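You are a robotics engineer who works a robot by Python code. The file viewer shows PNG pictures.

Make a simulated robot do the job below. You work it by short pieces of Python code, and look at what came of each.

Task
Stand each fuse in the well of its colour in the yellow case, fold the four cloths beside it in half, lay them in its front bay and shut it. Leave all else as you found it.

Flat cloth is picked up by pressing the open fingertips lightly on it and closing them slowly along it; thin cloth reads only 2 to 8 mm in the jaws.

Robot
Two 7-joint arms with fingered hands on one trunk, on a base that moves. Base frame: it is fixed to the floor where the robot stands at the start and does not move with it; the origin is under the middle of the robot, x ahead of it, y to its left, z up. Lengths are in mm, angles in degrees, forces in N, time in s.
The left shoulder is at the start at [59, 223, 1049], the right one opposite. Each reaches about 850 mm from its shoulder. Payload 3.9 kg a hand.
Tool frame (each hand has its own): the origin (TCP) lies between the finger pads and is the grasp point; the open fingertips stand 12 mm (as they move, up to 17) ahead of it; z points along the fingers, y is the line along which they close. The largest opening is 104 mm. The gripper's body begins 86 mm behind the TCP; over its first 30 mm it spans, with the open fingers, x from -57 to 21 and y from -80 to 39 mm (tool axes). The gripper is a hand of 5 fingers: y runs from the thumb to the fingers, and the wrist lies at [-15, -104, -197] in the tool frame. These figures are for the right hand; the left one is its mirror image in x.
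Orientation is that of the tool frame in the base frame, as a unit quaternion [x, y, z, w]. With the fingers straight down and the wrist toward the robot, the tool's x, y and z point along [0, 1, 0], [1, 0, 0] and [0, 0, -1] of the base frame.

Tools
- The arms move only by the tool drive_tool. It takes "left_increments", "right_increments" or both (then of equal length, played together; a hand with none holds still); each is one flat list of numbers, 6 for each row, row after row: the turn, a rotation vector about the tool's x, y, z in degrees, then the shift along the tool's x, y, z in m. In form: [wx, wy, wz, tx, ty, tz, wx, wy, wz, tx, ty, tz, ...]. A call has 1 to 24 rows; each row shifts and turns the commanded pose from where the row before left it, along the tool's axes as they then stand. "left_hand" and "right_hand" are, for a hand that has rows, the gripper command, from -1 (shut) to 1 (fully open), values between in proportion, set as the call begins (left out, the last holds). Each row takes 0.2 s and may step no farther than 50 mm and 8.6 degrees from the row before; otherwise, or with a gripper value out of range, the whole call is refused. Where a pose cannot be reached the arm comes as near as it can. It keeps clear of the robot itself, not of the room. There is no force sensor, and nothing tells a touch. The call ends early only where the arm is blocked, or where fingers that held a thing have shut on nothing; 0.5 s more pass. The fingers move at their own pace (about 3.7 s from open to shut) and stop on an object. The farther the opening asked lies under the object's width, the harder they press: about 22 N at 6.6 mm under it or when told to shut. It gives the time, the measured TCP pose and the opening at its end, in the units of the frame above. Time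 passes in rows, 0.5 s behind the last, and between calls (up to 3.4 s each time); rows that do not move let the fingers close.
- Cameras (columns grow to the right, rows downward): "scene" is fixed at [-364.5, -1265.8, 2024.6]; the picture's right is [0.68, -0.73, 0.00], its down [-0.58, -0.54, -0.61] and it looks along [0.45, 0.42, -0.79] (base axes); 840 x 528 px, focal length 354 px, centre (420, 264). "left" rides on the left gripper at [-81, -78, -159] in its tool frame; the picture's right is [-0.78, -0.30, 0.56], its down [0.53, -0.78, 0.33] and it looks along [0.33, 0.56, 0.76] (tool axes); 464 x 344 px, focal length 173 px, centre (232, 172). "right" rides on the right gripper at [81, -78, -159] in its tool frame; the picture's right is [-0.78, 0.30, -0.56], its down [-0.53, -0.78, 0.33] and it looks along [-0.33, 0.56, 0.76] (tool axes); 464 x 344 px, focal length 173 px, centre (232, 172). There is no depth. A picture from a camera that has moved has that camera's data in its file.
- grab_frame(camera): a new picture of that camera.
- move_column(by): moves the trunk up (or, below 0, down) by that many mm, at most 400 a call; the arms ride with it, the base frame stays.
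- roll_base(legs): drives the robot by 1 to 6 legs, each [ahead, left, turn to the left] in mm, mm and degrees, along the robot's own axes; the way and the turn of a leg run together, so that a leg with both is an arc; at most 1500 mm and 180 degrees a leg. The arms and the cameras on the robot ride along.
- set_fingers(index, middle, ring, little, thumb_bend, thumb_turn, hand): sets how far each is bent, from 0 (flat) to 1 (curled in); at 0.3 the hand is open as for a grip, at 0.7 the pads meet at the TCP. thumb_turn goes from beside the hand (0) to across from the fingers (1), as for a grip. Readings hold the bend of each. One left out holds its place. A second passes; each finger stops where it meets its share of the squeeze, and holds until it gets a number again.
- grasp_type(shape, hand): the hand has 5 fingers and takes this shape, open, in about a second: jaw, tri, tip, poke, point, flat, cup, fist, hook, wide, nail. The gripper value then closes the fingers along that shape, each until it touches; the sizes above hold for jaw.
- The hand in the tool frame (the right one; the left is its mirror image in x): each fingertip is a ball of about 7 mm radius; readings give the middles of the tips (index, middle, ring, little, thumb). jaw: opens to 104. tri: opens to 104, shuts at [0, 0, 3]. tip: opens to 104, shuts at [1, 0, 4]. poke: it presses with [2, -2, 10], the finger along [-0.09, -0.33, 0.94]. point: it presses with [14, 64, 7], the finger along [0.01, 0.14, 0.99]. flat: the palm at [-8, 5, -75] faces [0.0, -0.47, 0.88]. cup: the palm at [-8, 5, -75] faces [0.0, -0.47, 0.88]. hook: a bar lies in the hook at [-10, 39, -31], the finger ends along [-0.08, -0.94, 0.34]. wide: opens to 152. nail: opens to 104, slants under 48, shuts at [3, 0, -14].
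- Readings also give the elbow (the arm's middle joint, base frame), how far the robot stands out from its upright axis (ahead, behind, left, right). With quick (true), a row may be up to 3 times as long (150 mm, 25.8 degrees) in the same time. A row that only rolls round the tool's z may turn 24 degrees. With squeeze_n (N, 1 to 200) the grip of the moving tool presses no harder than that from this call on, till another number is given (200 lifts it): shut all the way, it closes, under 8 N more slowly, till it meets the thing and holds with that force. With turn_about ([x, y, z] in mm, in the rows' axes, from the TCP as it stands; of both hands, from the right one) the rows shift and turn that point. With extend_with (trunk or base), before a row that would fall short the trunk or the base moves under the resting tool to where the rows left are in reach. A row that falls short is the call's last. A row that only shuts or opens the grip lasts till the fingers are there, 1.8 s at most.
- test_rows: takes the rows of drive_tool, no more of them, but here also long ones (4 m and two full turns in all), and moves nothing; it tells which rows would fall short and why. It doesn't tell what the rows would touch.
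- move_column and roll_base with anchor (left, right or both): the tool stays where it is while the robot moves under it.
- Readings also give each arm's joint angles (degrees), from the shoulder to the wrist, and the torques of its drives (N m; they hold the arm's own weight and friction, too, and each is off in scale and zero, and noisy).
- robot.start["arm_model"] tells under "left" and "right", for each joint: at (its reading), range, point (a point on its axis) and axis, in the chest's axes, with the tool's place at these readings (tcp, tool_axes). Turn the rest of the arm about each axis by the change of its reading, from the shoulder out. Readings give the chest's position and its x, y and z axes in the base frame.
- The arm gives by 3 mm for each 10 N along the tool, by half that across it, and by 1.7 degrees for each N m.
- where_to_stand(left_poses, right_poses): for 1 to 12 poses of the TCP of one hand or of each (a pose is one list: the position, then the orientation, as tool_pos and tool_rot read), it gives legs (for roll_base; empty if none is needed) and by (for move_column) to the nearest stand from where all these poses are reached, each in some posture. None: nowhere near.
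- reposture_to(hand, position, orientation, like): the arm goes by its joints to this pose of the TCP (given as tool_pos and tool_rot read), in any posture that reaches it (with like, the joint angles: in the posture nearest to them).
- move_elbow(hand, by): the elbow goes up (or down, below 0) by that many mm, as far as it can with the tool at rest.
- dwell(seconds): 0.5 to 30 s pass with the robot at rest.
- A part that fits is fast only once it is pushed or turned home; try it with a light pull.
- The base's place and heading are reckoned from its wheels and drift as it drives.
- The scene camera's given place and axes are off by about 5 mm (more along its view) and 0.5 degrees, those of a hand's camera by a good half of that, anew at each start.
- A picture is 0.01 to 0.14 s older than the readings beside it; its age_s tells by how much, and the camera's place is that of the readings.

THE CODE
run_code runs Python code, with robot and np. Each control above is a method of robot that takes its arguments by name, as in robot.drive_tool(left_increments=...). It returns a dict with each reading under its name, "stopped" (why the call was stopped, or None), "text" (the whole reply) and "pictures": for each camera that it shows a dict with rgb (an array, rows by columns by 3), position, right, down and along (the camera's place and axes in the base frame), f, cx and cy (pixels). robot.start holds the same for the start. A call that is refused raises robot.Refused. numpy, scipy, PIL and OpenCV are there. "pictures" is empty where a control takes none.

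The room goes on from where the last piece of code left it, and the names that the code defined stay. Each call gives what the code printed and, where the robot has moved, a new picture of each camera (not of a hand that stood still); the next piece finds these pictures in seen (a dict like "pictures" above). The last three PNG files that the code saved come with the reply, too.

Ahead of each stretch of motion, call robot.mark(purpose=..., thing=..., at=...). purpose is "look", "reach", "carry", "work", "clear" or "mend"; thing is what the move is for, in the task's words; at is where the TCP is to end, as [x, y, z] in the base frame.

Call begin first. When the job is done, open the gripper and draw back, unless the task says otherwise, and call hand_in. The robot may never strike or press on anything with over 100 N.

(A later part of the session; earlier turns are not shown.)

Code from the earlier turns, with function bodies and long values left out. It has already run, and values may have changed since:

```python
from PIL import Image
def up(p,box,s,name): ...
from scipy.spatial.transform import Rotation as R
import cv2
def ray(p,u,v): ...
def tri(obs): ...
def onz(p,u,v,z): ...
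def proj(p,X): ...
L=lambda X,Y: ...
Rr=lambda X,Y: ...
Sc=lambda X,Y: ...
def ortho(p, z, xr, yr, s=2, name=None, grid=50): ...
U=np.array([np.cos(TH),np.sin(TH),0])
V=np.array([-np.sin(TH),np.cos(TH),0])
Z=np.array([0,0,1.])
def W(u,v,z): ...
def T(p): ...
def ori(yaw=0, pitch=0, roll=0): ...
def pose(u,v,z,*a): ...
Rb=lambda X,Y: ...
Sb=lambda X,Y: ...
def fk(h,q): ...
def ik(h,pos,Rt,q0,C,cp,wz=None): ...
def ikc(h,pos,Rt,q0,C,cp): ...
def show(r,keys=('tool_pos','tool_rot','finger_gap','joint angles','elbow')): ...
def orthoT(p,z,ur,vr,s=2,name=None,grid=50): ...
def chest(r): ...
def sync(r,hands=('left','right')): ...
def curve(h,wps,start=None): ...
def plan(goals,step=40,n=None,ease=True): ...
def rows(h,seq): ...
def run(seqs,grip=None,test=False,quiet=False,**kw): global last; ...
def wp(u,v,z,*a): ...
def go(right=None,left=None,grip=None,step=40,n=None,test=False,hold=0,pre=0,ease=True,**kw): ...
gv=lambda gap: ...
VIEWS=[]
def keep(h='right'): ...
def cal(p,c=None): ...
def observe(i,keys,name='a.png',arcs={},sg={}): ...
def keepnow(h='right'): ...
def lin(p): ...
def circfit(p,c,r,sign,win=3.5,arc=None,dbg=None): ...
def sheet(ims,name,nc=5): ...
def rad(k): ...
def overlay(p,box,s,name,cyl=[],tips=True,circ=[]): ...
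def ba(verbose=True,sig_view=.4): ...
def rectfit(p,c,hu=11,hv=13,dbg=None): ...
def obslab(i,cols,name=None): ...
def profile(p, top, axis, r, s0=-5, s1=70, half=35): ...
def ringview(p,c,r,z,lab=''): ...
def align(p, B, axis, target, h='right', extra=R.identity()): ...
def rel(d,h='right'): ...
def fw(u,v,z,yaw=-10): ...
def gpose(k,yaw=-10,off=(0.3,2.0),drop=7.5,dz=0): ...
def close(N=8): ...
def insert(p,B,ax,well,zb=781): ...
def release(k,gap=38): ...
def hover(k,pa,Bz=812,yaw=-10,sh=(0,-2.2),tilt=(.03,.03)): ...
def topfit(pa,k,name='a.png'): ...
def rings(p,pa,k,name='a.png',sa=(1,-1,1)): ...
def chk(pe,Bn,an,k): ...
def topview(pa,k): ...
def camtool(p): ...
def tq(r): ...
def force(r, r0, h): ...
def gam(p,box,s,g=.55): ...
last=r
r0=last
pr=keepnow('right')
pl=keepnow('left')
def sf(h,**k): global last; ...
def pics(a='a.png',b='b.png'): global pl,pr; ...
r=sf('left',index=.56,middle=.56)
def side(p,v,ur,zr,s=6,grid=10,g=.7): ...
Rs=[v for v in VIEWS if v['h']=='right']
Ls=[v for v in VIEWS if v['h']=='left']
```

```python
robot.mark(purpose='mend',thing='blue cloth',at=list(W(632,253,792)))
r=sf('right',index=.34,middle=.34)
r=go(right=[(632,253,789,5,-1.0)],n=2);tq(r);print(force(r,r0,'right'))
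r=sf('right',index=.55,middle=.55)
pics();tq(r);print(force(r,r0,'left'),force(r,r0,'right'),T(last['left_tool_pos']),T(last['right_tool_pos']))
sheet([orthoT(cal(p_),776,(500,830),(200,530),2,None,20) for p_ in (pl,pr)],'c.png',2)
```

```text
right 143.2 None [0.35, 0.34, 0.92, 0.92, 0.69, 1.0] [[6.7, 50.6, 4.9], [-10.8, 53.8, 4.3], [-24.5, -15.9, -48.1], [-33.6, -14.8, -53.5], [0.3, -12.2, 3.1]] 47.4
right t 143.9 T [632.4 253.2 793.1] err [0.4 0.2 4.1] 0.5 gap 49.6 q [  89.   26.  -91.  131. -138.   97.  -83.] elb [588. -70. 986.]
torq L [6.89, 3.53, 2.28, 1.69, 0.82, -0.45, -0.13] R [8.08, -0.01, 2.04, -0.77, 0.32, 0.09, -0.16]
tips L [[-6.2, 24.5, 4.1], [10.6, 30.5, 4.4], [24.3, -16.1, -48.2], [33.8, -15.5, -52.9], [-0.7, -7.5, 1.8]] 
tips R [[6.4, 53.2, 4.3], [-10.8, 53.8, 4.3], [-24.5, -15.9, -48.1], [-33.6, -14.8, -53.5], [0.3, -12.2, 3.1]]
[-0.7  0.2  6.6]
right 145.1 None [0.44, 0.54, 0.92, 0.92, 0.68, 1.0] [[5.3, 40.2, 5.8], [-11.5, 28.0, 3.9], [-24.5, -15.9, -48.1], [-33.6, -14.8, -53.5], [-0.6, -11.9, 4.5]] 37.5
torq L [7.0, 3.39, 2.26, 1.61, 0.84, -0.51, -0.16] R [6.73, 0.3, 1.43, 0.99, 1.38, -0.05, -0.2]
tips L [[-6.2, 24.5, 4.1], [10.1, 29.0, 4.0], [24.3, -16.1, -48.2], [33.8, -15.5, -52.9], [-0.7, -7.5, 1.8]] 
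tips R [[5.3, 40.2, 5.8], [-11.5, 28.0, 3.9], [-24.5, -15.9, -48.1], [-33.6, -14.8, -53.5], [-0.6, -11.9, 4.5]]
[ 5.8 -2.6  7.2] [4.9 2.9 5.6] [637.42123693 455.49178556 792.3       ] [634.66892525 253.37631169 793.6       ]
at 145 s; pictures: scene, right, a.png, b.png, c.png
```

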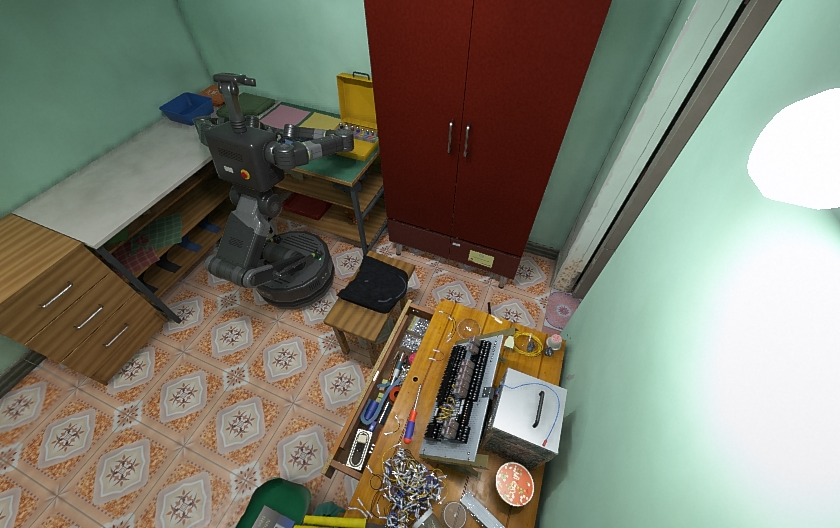

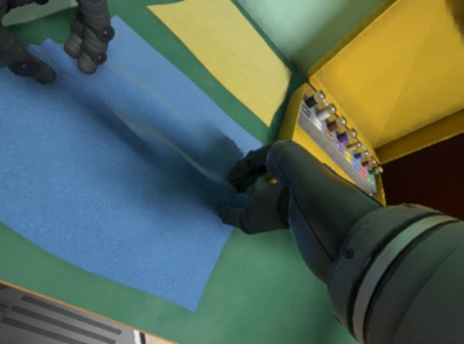

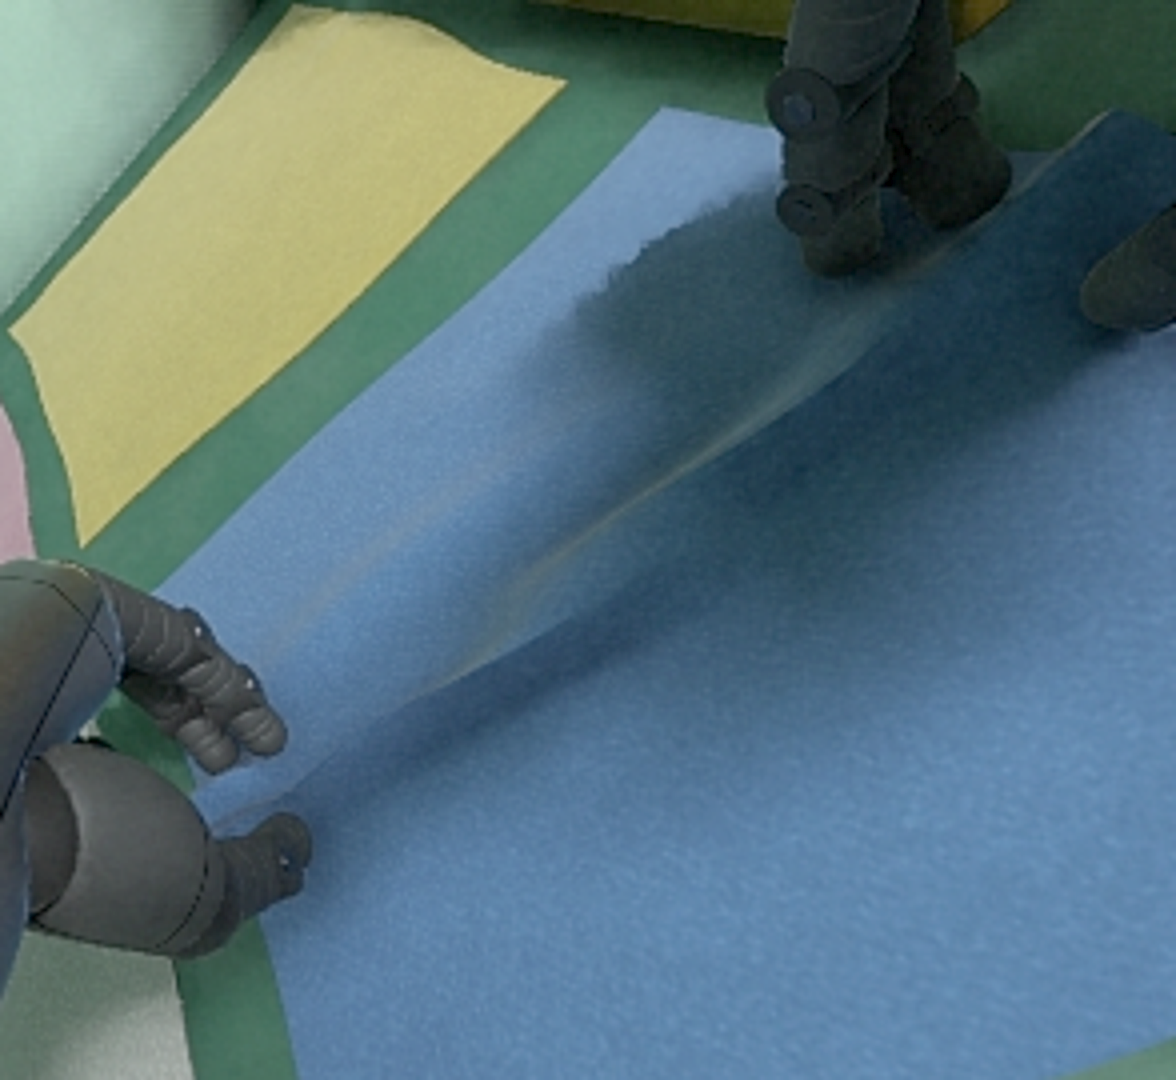

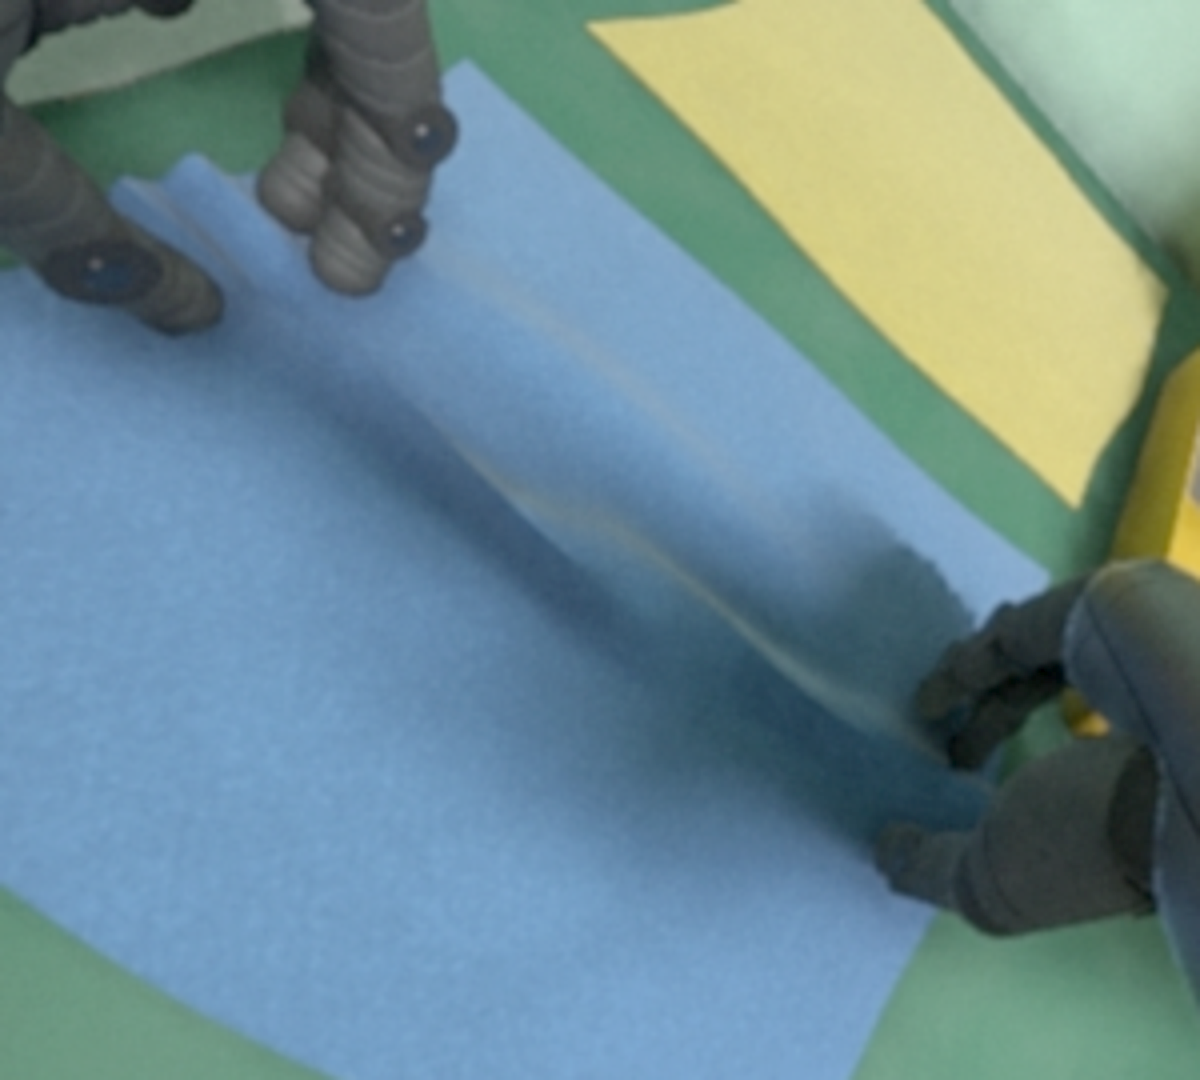

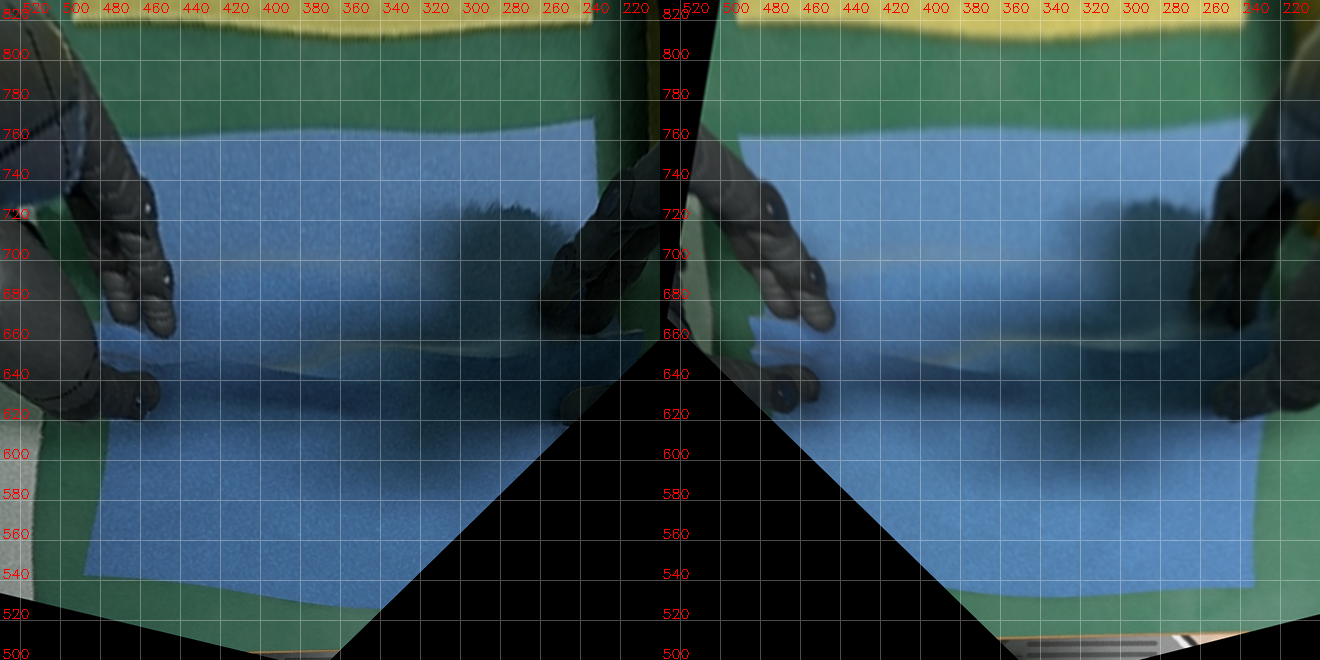

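```python
robot.mark(purpose='work',thing='blue cloth',at=list(W(632,253,792)))
r=go(right=[(633,253,790.5,5,-.7)],left=[(635.5,455,790.3,-5,1.2)],n=1);tq(r)
r=sf('right',index=.6,middle=.6)
r=sf('left',index=.7,middle=.7)
pics();tq(r);print(force(r,r0,'left'),force(r,r0,'right'),T(last['left_tool_pos']),T(last['right_tool_pos']))
sheet([orthoT(cal(p_),776,(500,830),(200,530),2,None,20) for p_ in (pl,pr)],'c.png',2)
```

```text
left t 145.9 T [637.7 455.5 792.5] err [2.2 0.5 2.2] 0.68 gap 18.8 q [ 68.  58. -69. 141.  37. -87.  72.] elb [450. 770. 949.]
right t 145.9 T [635.  253.4 793.6] err [2.  0.4 3.1] 0.82 gap 36.1 q [  89.   26.  -91.  131. -138.   97.  -83.] elb [588. -70. 987.]
torq L [6.88, 3.14, 2.07, 1.35, 0.78, -0.41, -0.14] R [6.84, -0.11, 2.13, 0.4, 1.02, 0.0, -0.22]
tips L [[-6.2, 24.5, 4.1], [10.1, 29.0, 4.0], [24.3, -16.1, -48.2], [33.8, -15.5, -52.9], [-0.7, -7.5, 1.8]] 
tips R [[6.0, 38.0, 5.8], [-11.5, 26.5, 4.1], [-24.5, -15.9, -48.1], [-33.6, -14.8, -53.5], [0.4, -12.9, 3.7]]
right 146.8 None [0.6, 0.56, 0.92, 0.92, 0.68, 1.0] [[5.2, 21.3, 4.1], [-11.3, 25.2, 4.7], [-24.5, -15.9, -48.1], [-33.6, -14.8, -53.5], [0.4, -12.9, 3.7]] 18.8
left 148.1 None [0.69, 0.54, 0.92, 0.92, 0.67, 1.0] [[-5.6, 6.9, 3.1], [12.1, 26.3, 7.0], [24.3, -16.1, -48.2], [33.8, -15.5, -52.9], [-0.6, -9.9, 2.9]] 3.8
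torq L [4.59, 3.75, -0.29, 1.35, 2.08, -1.07, -0.14] R [6.96, -0.07, 1.76, 0.63, 1.14, 0.14, -0.07]
tips L [[-5.6, 6.9, 3.1], [12.1, 26.3, 7.0], [24.3, -16.1, -48.2], [33.8, -15.5, -52.9], [-0.6, -9.9, 2.9]] 
tips R [[5.2, 21.3, 4.1], [-11.3, 25.2, 4.7], [-24.5, -15.9, -48.1], [-33.6, -14.8, -53.5], [0.0, -11.6, 4.0]]
[ 8.1 -3.4 13.1] [3.7 1.8 5.7] [639.94469885 454.83441208 795.3       ] [635.39590188 253.33751769 793.6       ]
at 148 s; pictures: scene, right, left, a.png, b.png, c.png
```

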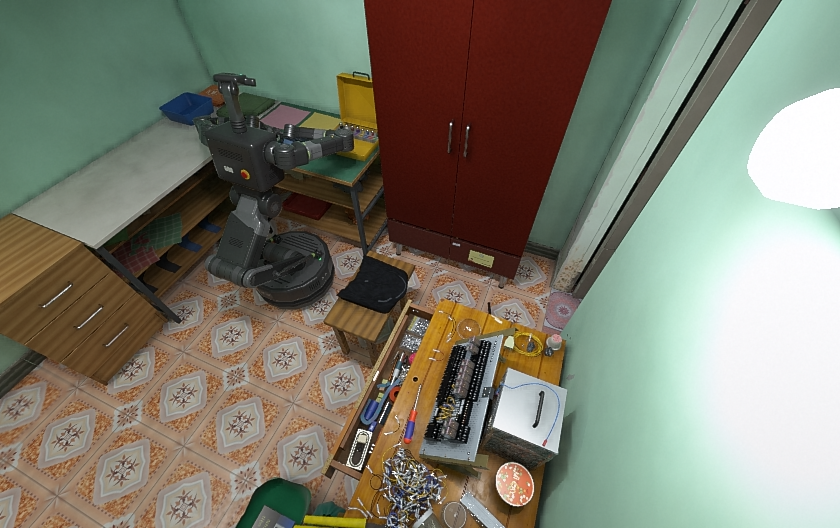

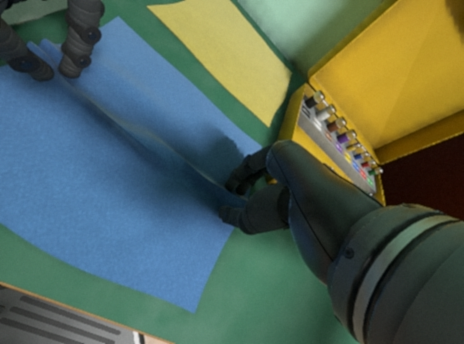

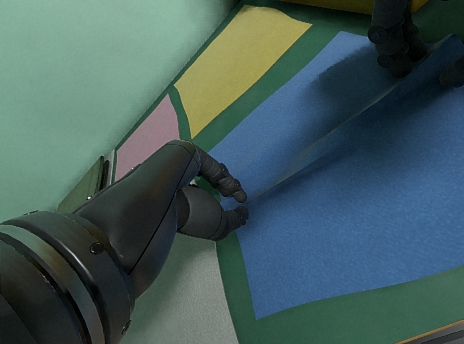

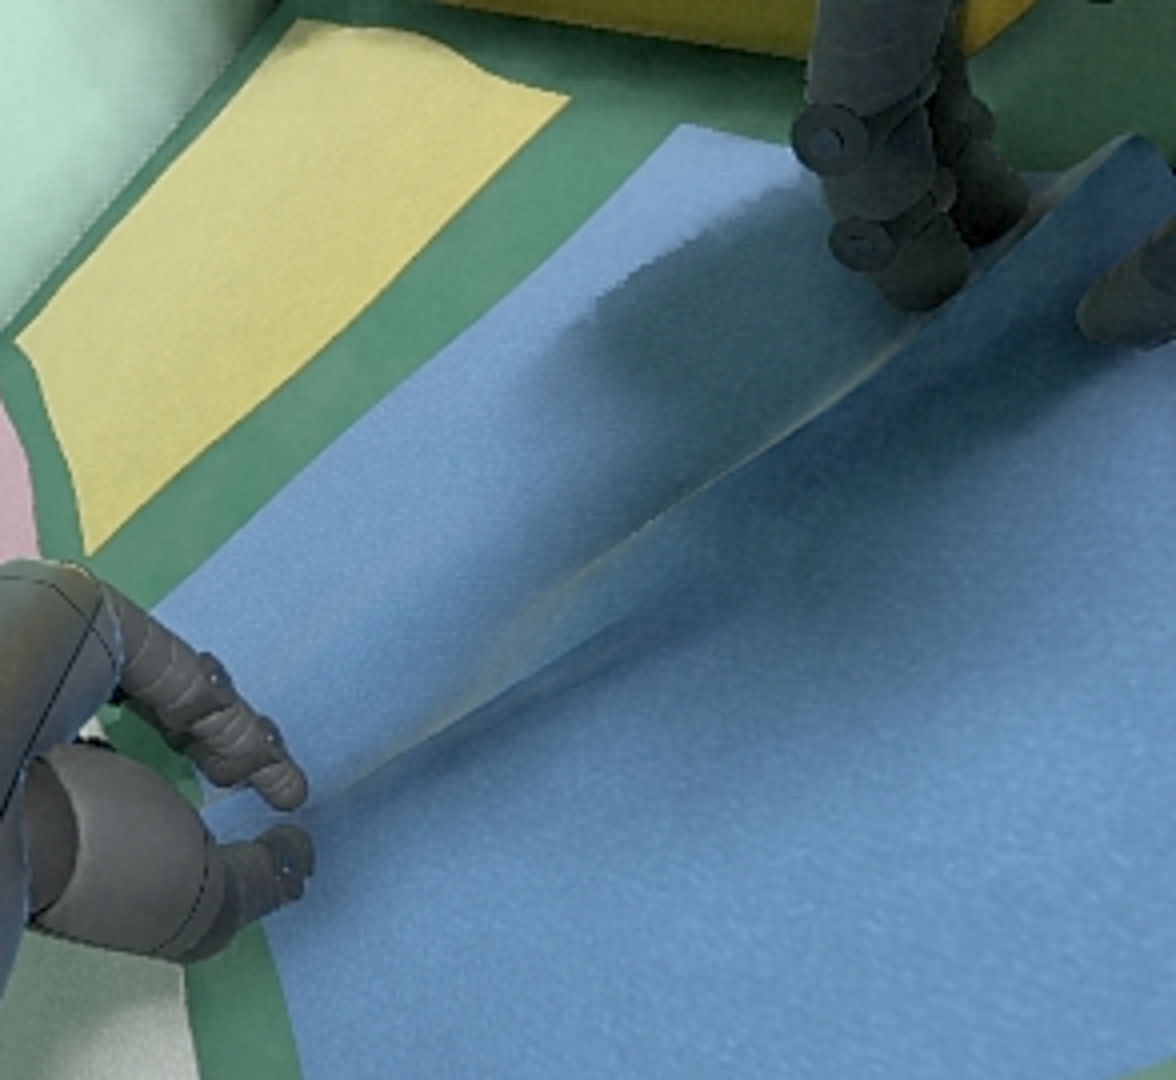

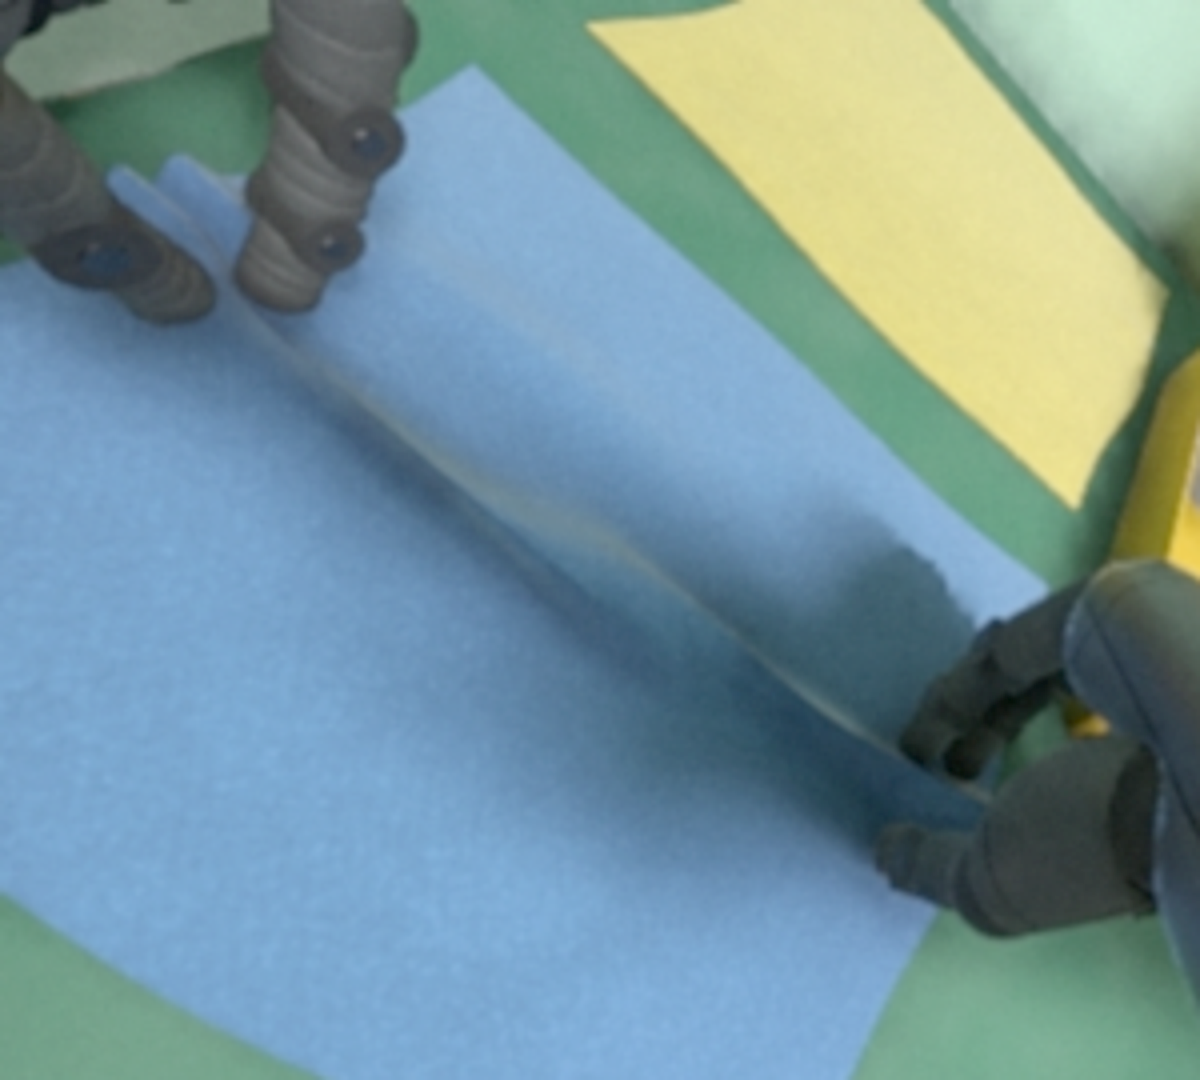

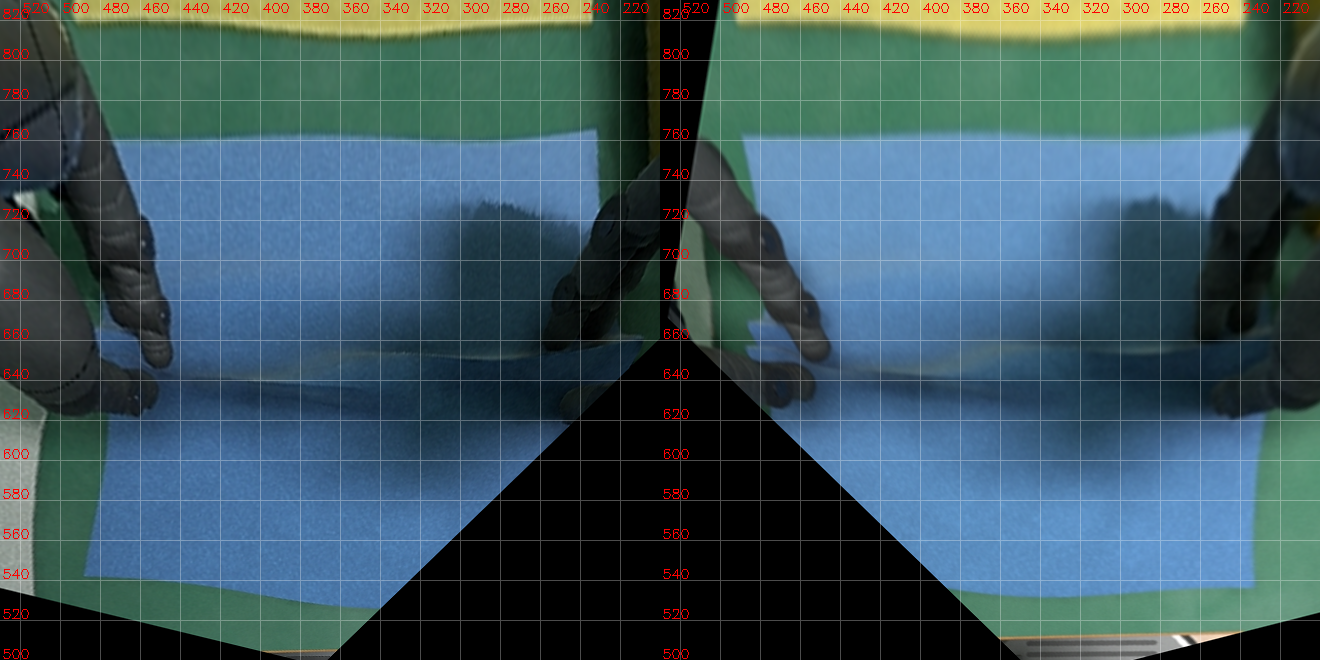

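```python
r=go(right=[(635,253,792.5,5,-.3)],left=[(638,455,793,-5,.5)],n=1);tq(r)
r=sf('right',index=.72,middle=.72)
r=sf('left',index=.72,middle=.72)
pics();tq(r);print(force(r,r0,'left'),force(r,r0,'right'),T(last['left_tool_pos']),T(last['right_tool_pos']))
def both(p,box,s,other):
    q=dict(p);im=gam(p,box,s,.6);c=cal(p)
    for h in ('left','right'):
        for t in np.array(last[h+'_fingertips'])[[0,1,4]]:
            X=np.array(last[h+'_tool_pos'])+R.from_quat(last[h+'_tool_rot']).apply(t);uv=(proj(c,X)-box[:2])*s;rr=7*c['f']/((X-c['position'])@c['along'])*s
            cv2.circle(im,(int(uv[0]),int(uv[1])),int(rr),(0,255,255),1,cv2.LINE_AA)
    return im
sheet([both(pr,(0,0,120,110),6,'left'),both(pl,(344,0,464,110),6,'right')],'c.png',2)
```

```text
left t 148.9 T [641.  455.3 795.6] err [3.  0.3 2.6] 1.05 gap 3.1 q [ 69.  57. -69. 141.  38. -87.  72.] elb [454. 768. 950.]
right t 148.9 T [636.1 253.4 793.5] err [1.1 0.4 1. ] 0.66 gap 17.1 q [  90.   26.  -91.  131. -138.   97.  -83.] elb [588. -69. 987.]
torq L [7.92, 2.64, 2.78, 1.99, 0.9, -0.4, -0.02] R [8.18, 0.1, 2.98, 0.72, 0.17, 0.02, -0.02]
tips L [[-5.6, 6.9, 3.1], [12.3, 21.1, 7.0], [24.3, -16.1, -48.2], [33.8, -15.5, -52.9], [-0.6, -9.9, 2.9]] 
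tips R [[6.2, 19.8, 3.7], [-11.2, 22.2, 4.5], [-24.5, -15.9, -48.1], [-33.6, -14.8, -53.5], [-0.3, -11.3, 2.8]]
right 150.0 None [0.71, 0.71, 0.92, 0.92, 0.69, 1.0] [[6.9, 6.0, 1.8], [-11.1, 4.2, 1.7], [-24.5, -15.9, -48.1], [-33.6, -14.8, -53.5], [-0.3, -11.3, 2.8]] 1.5
left 150.8 None [0.71, 0.71, 0.92, 0.92, 0.67, 1.0] [[-6.3, 4.1, 1.8], [10.6, 5.5, 1.9], [24.3, -16.1, -48.2], [33.8, -15.5, -52.9], [-0.6, -10.5, 2.7]] 1.5
torq L [9.63, 2.71, 4.4, 1.73, -0.13, 0.2, -0.07] R [9.04, -0.14, 3.13, 0.73, -0.02, 0.16, -0.2]
tips L [[-6.3, 4.1, 1.8], [10.6, 5.5, 1.9], [24.3, -16.1, -48.2], [33.8, -15.5, -52.9], [-0.6, -10.5, 2.7]] 
tips R [[6.9, 6.0, 1.8], [-11.1, 4.2, 1.7], [-24.5, -15.9, -48.1], [-33.6, -14.8, -53.5], [-0.3, -11.3, 2.8]]
[ 2.9 -1.   2.1] [2.5 1.7 1. ] [638.9108656  455.82496182 792.7       ] [635.86866117 253.17473362 793.1       ]
at 151 s; pictures: scene, right, a.png, b.png, c.png
```

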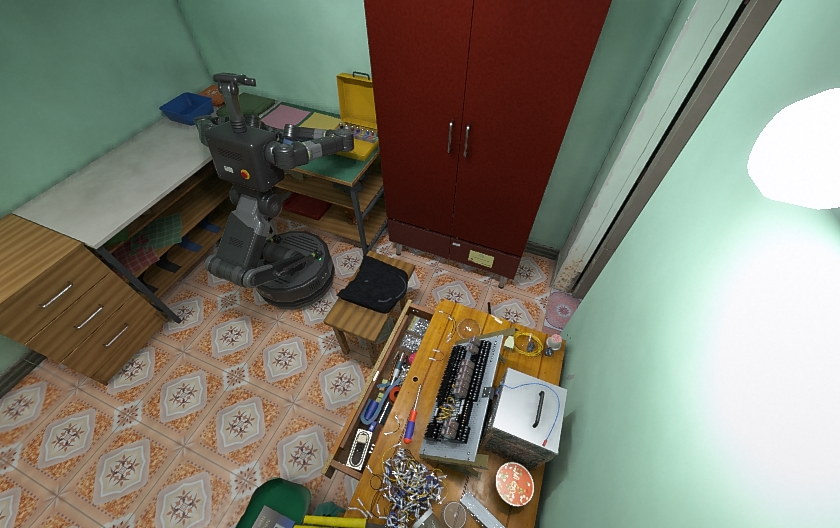

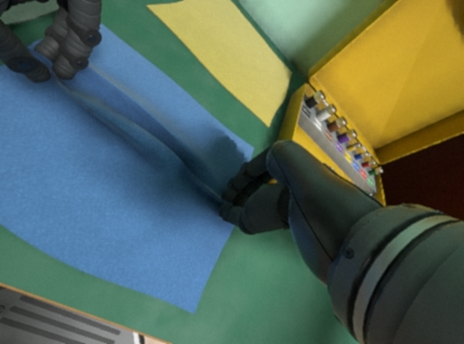

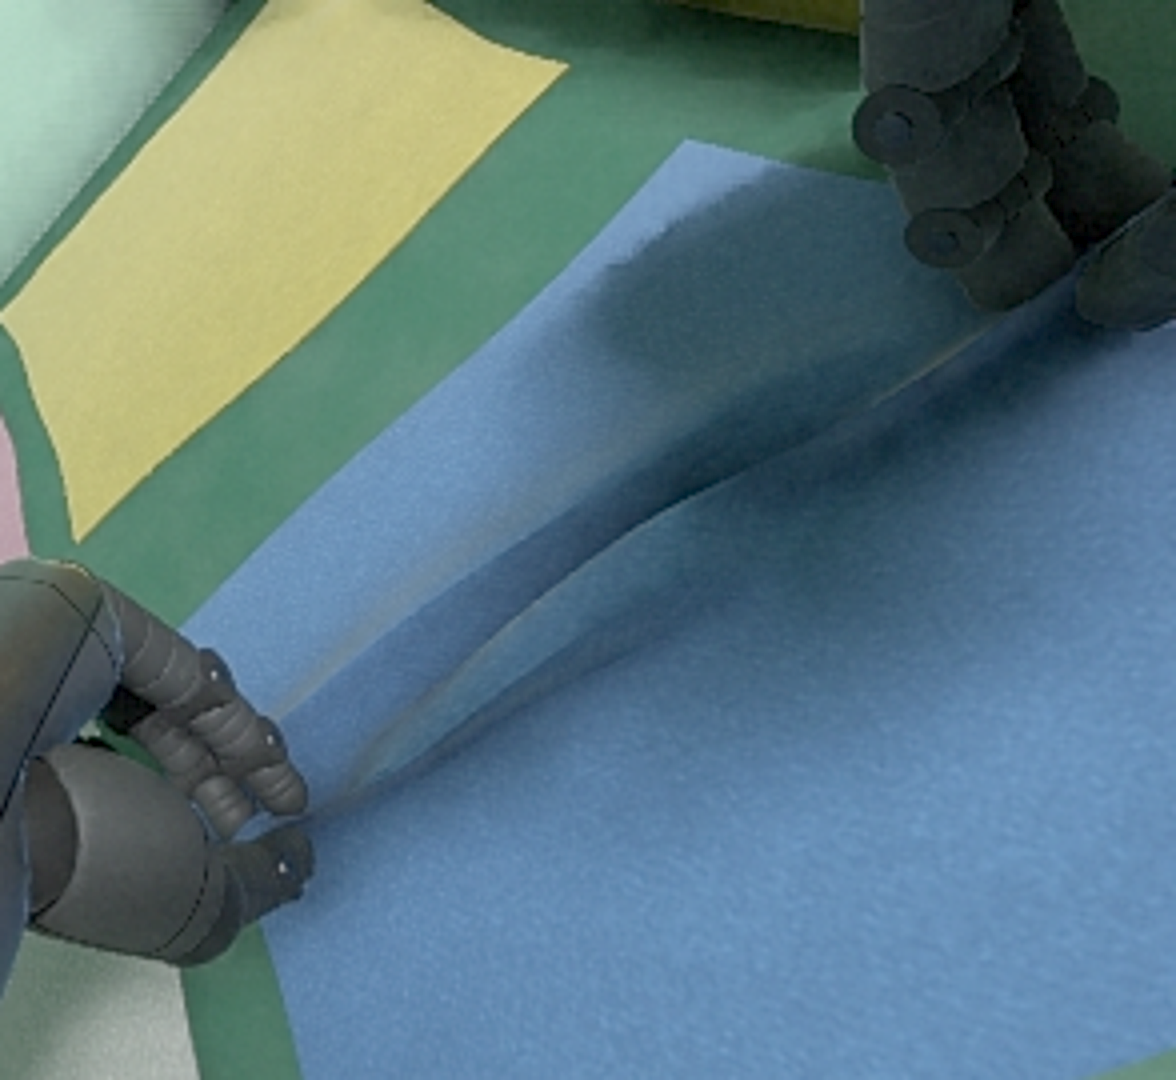

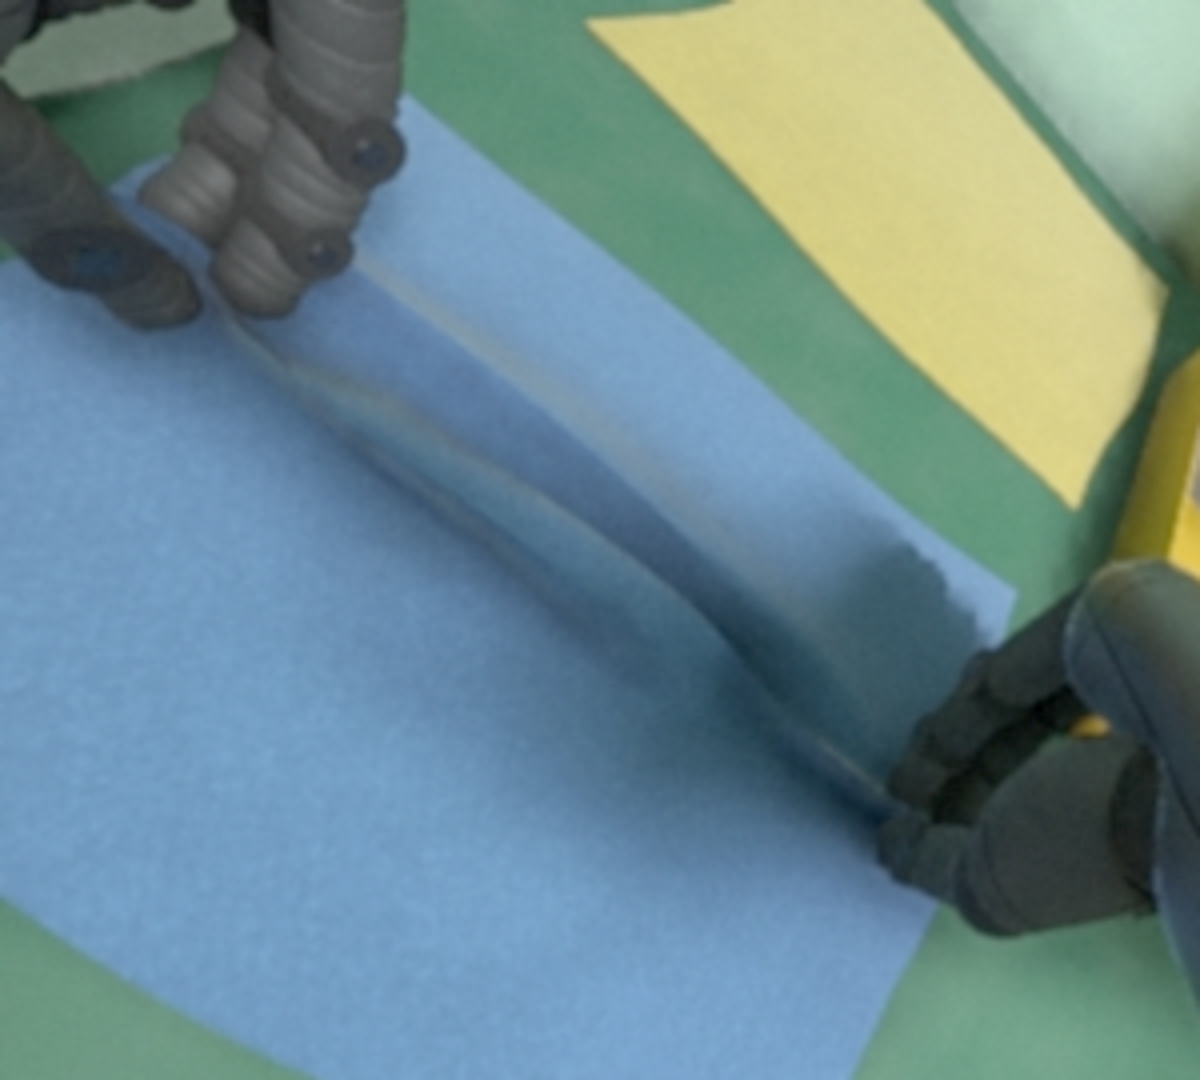

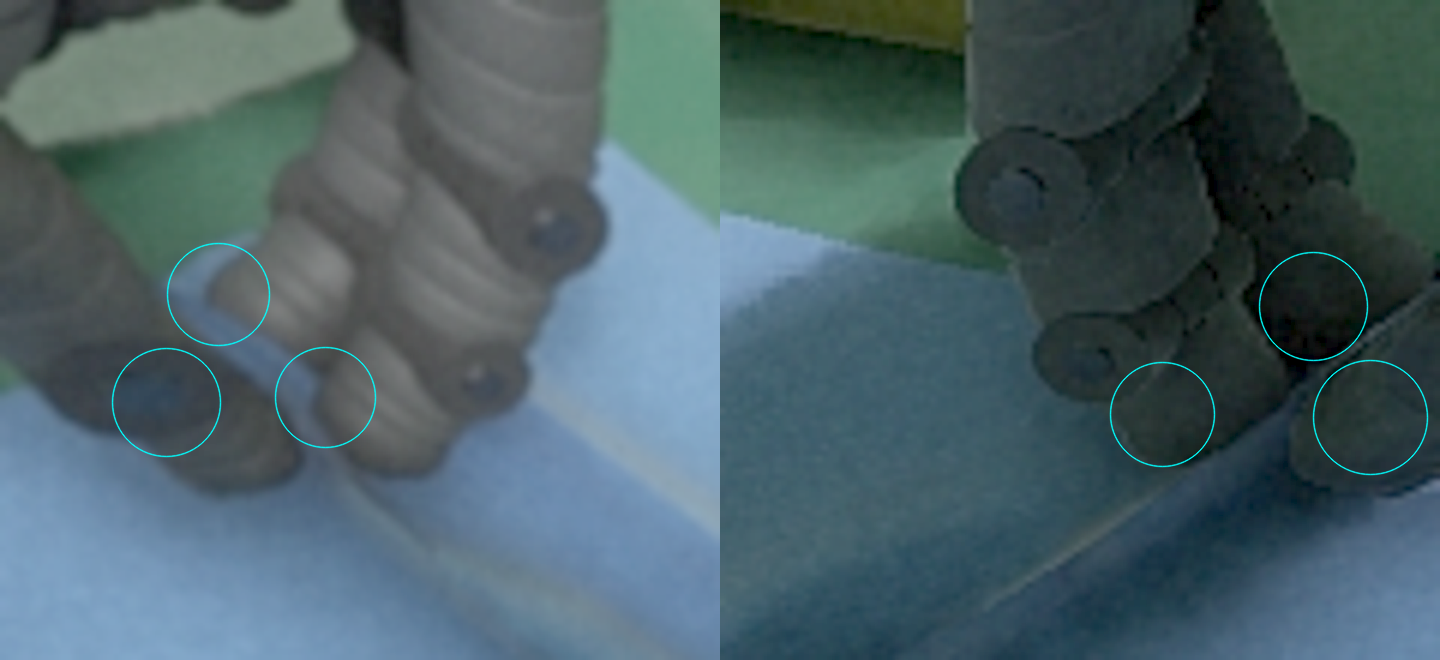

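```python
r=sf('right',thumb_bend=.73,index=.73,middle=.73)
r=sf('left',thumb_bend=.73,index=.73,middle=.73)
r=go(right=[(640,253,835,5,0)],left=[(640,455,835,-5,0)],n=4);tq(r)
pics()
```

```text
right 151.7 None [0.71, 0.71, 0.92, 0.92, 0.7, 1.0] [[6.9, 6.0, 1.8], [-9.4, 4.8, 0.9], [-24.5, -15.9, -48.1], [-33.6, -14.8, -53.5], [1.5, -10.5, 3.9]] 0.8
left 152.6 None [0.71, 0.71, 0.92, 0.92, 0.69, 1.0] [[-6.3, 4.1, 1.8], [10.8, 5.6, 1.6], [24.3, -16.1, -48.2], [33.8, -15.5, -52.9], [-0.1, -9.7, 2.3]] 0.4
left t 153.9 T [639.6 455.9 833. ] err [-0.4  0.9 -2. ] 0.42 gap 0.4 q [ 76.  56. -66. 141.  48. -92.  71.] elb [467. 766. 970.]
right t 153.9 T [640.  253.  834.6] err [ 0.   0.  -0.4] 0.33 gap 0.8 q [  94.   26.  -86.  131. -131.   99.  -85.] elb [ 591.  -70. 1012.]
torq L [11.67, 2.26, 6.09, 1.17, -0.76, 0.35, -0.07] R [9.91, 0.36, 3.9, -0.1, -0.81, 0.16, -0.03]
tips L [[-6.2, 4.4, 2.2], [10.9, 3.9, 0.6], [24.3, -16.1, -48.2], [33.8, -15.5, -52.9], [-0.1, -9.7, 2.3]] 
tips R [[6.9, 6.0, 1.8], [-9.4, 4.8, 0.9], [-24.5, -15.9, -48.1], [-33.6, -14.8, -53.5], [1.5, -10.5, 3.9]]
at 154 s; pictures: scene, right, left, a.png, b.png
```

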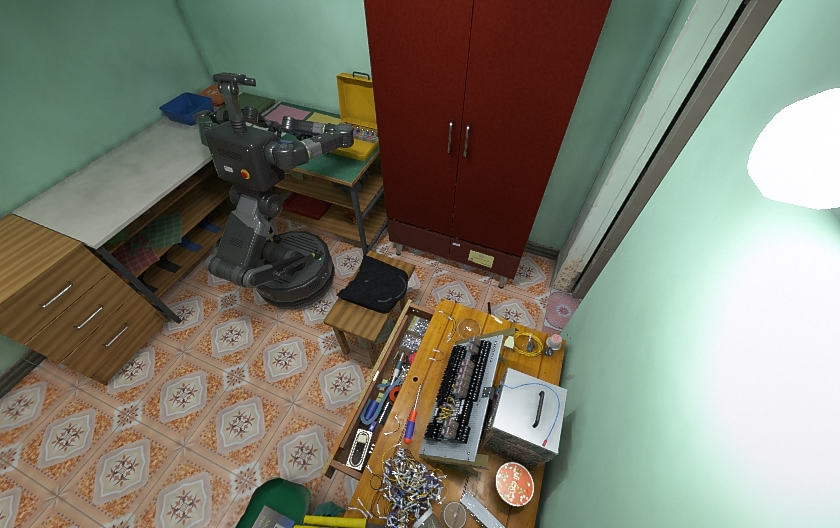

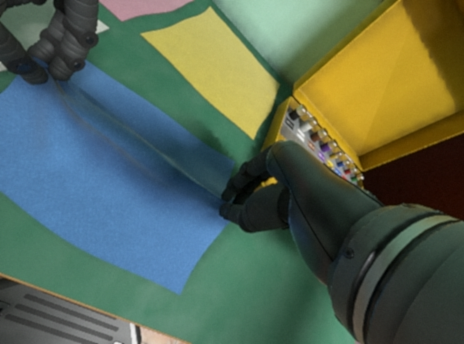

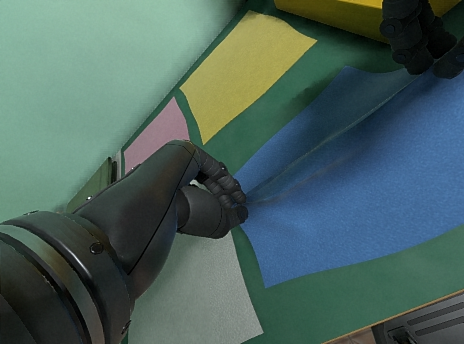

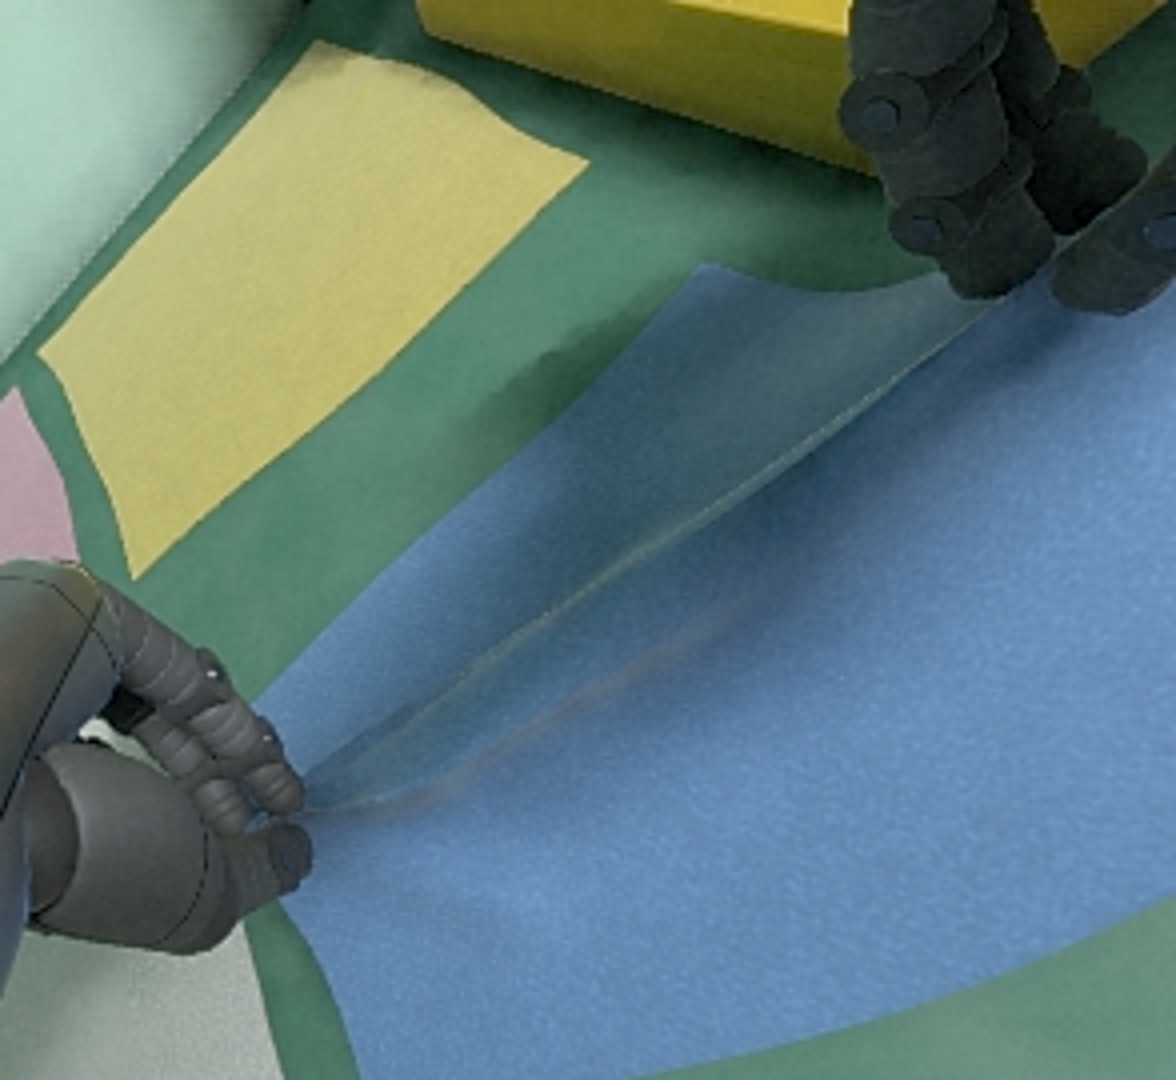

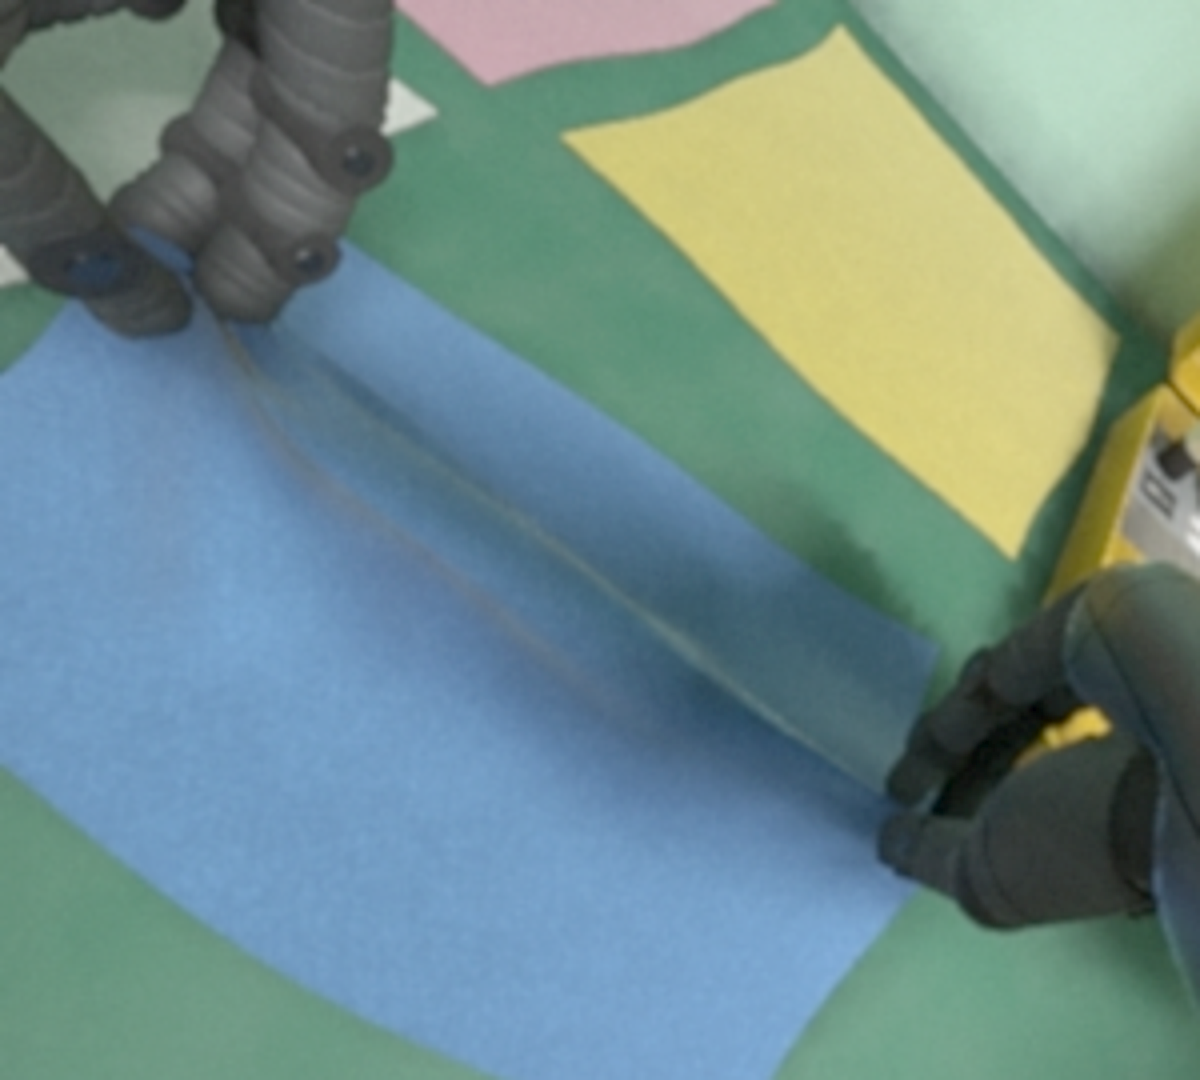

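```python
sheet([orthoT(cal(p_),776,(500,830),(200,530),2,None,20) for p_ in (pl,pr)],'a.png',2)
sheet([side(pr,482,(540,760),(755,850),3.2),side(pl,228,(540,760),(755,850),3.2)],'b.png',2)
```

```text
at 154 s; pictures: a.png, b.png
```

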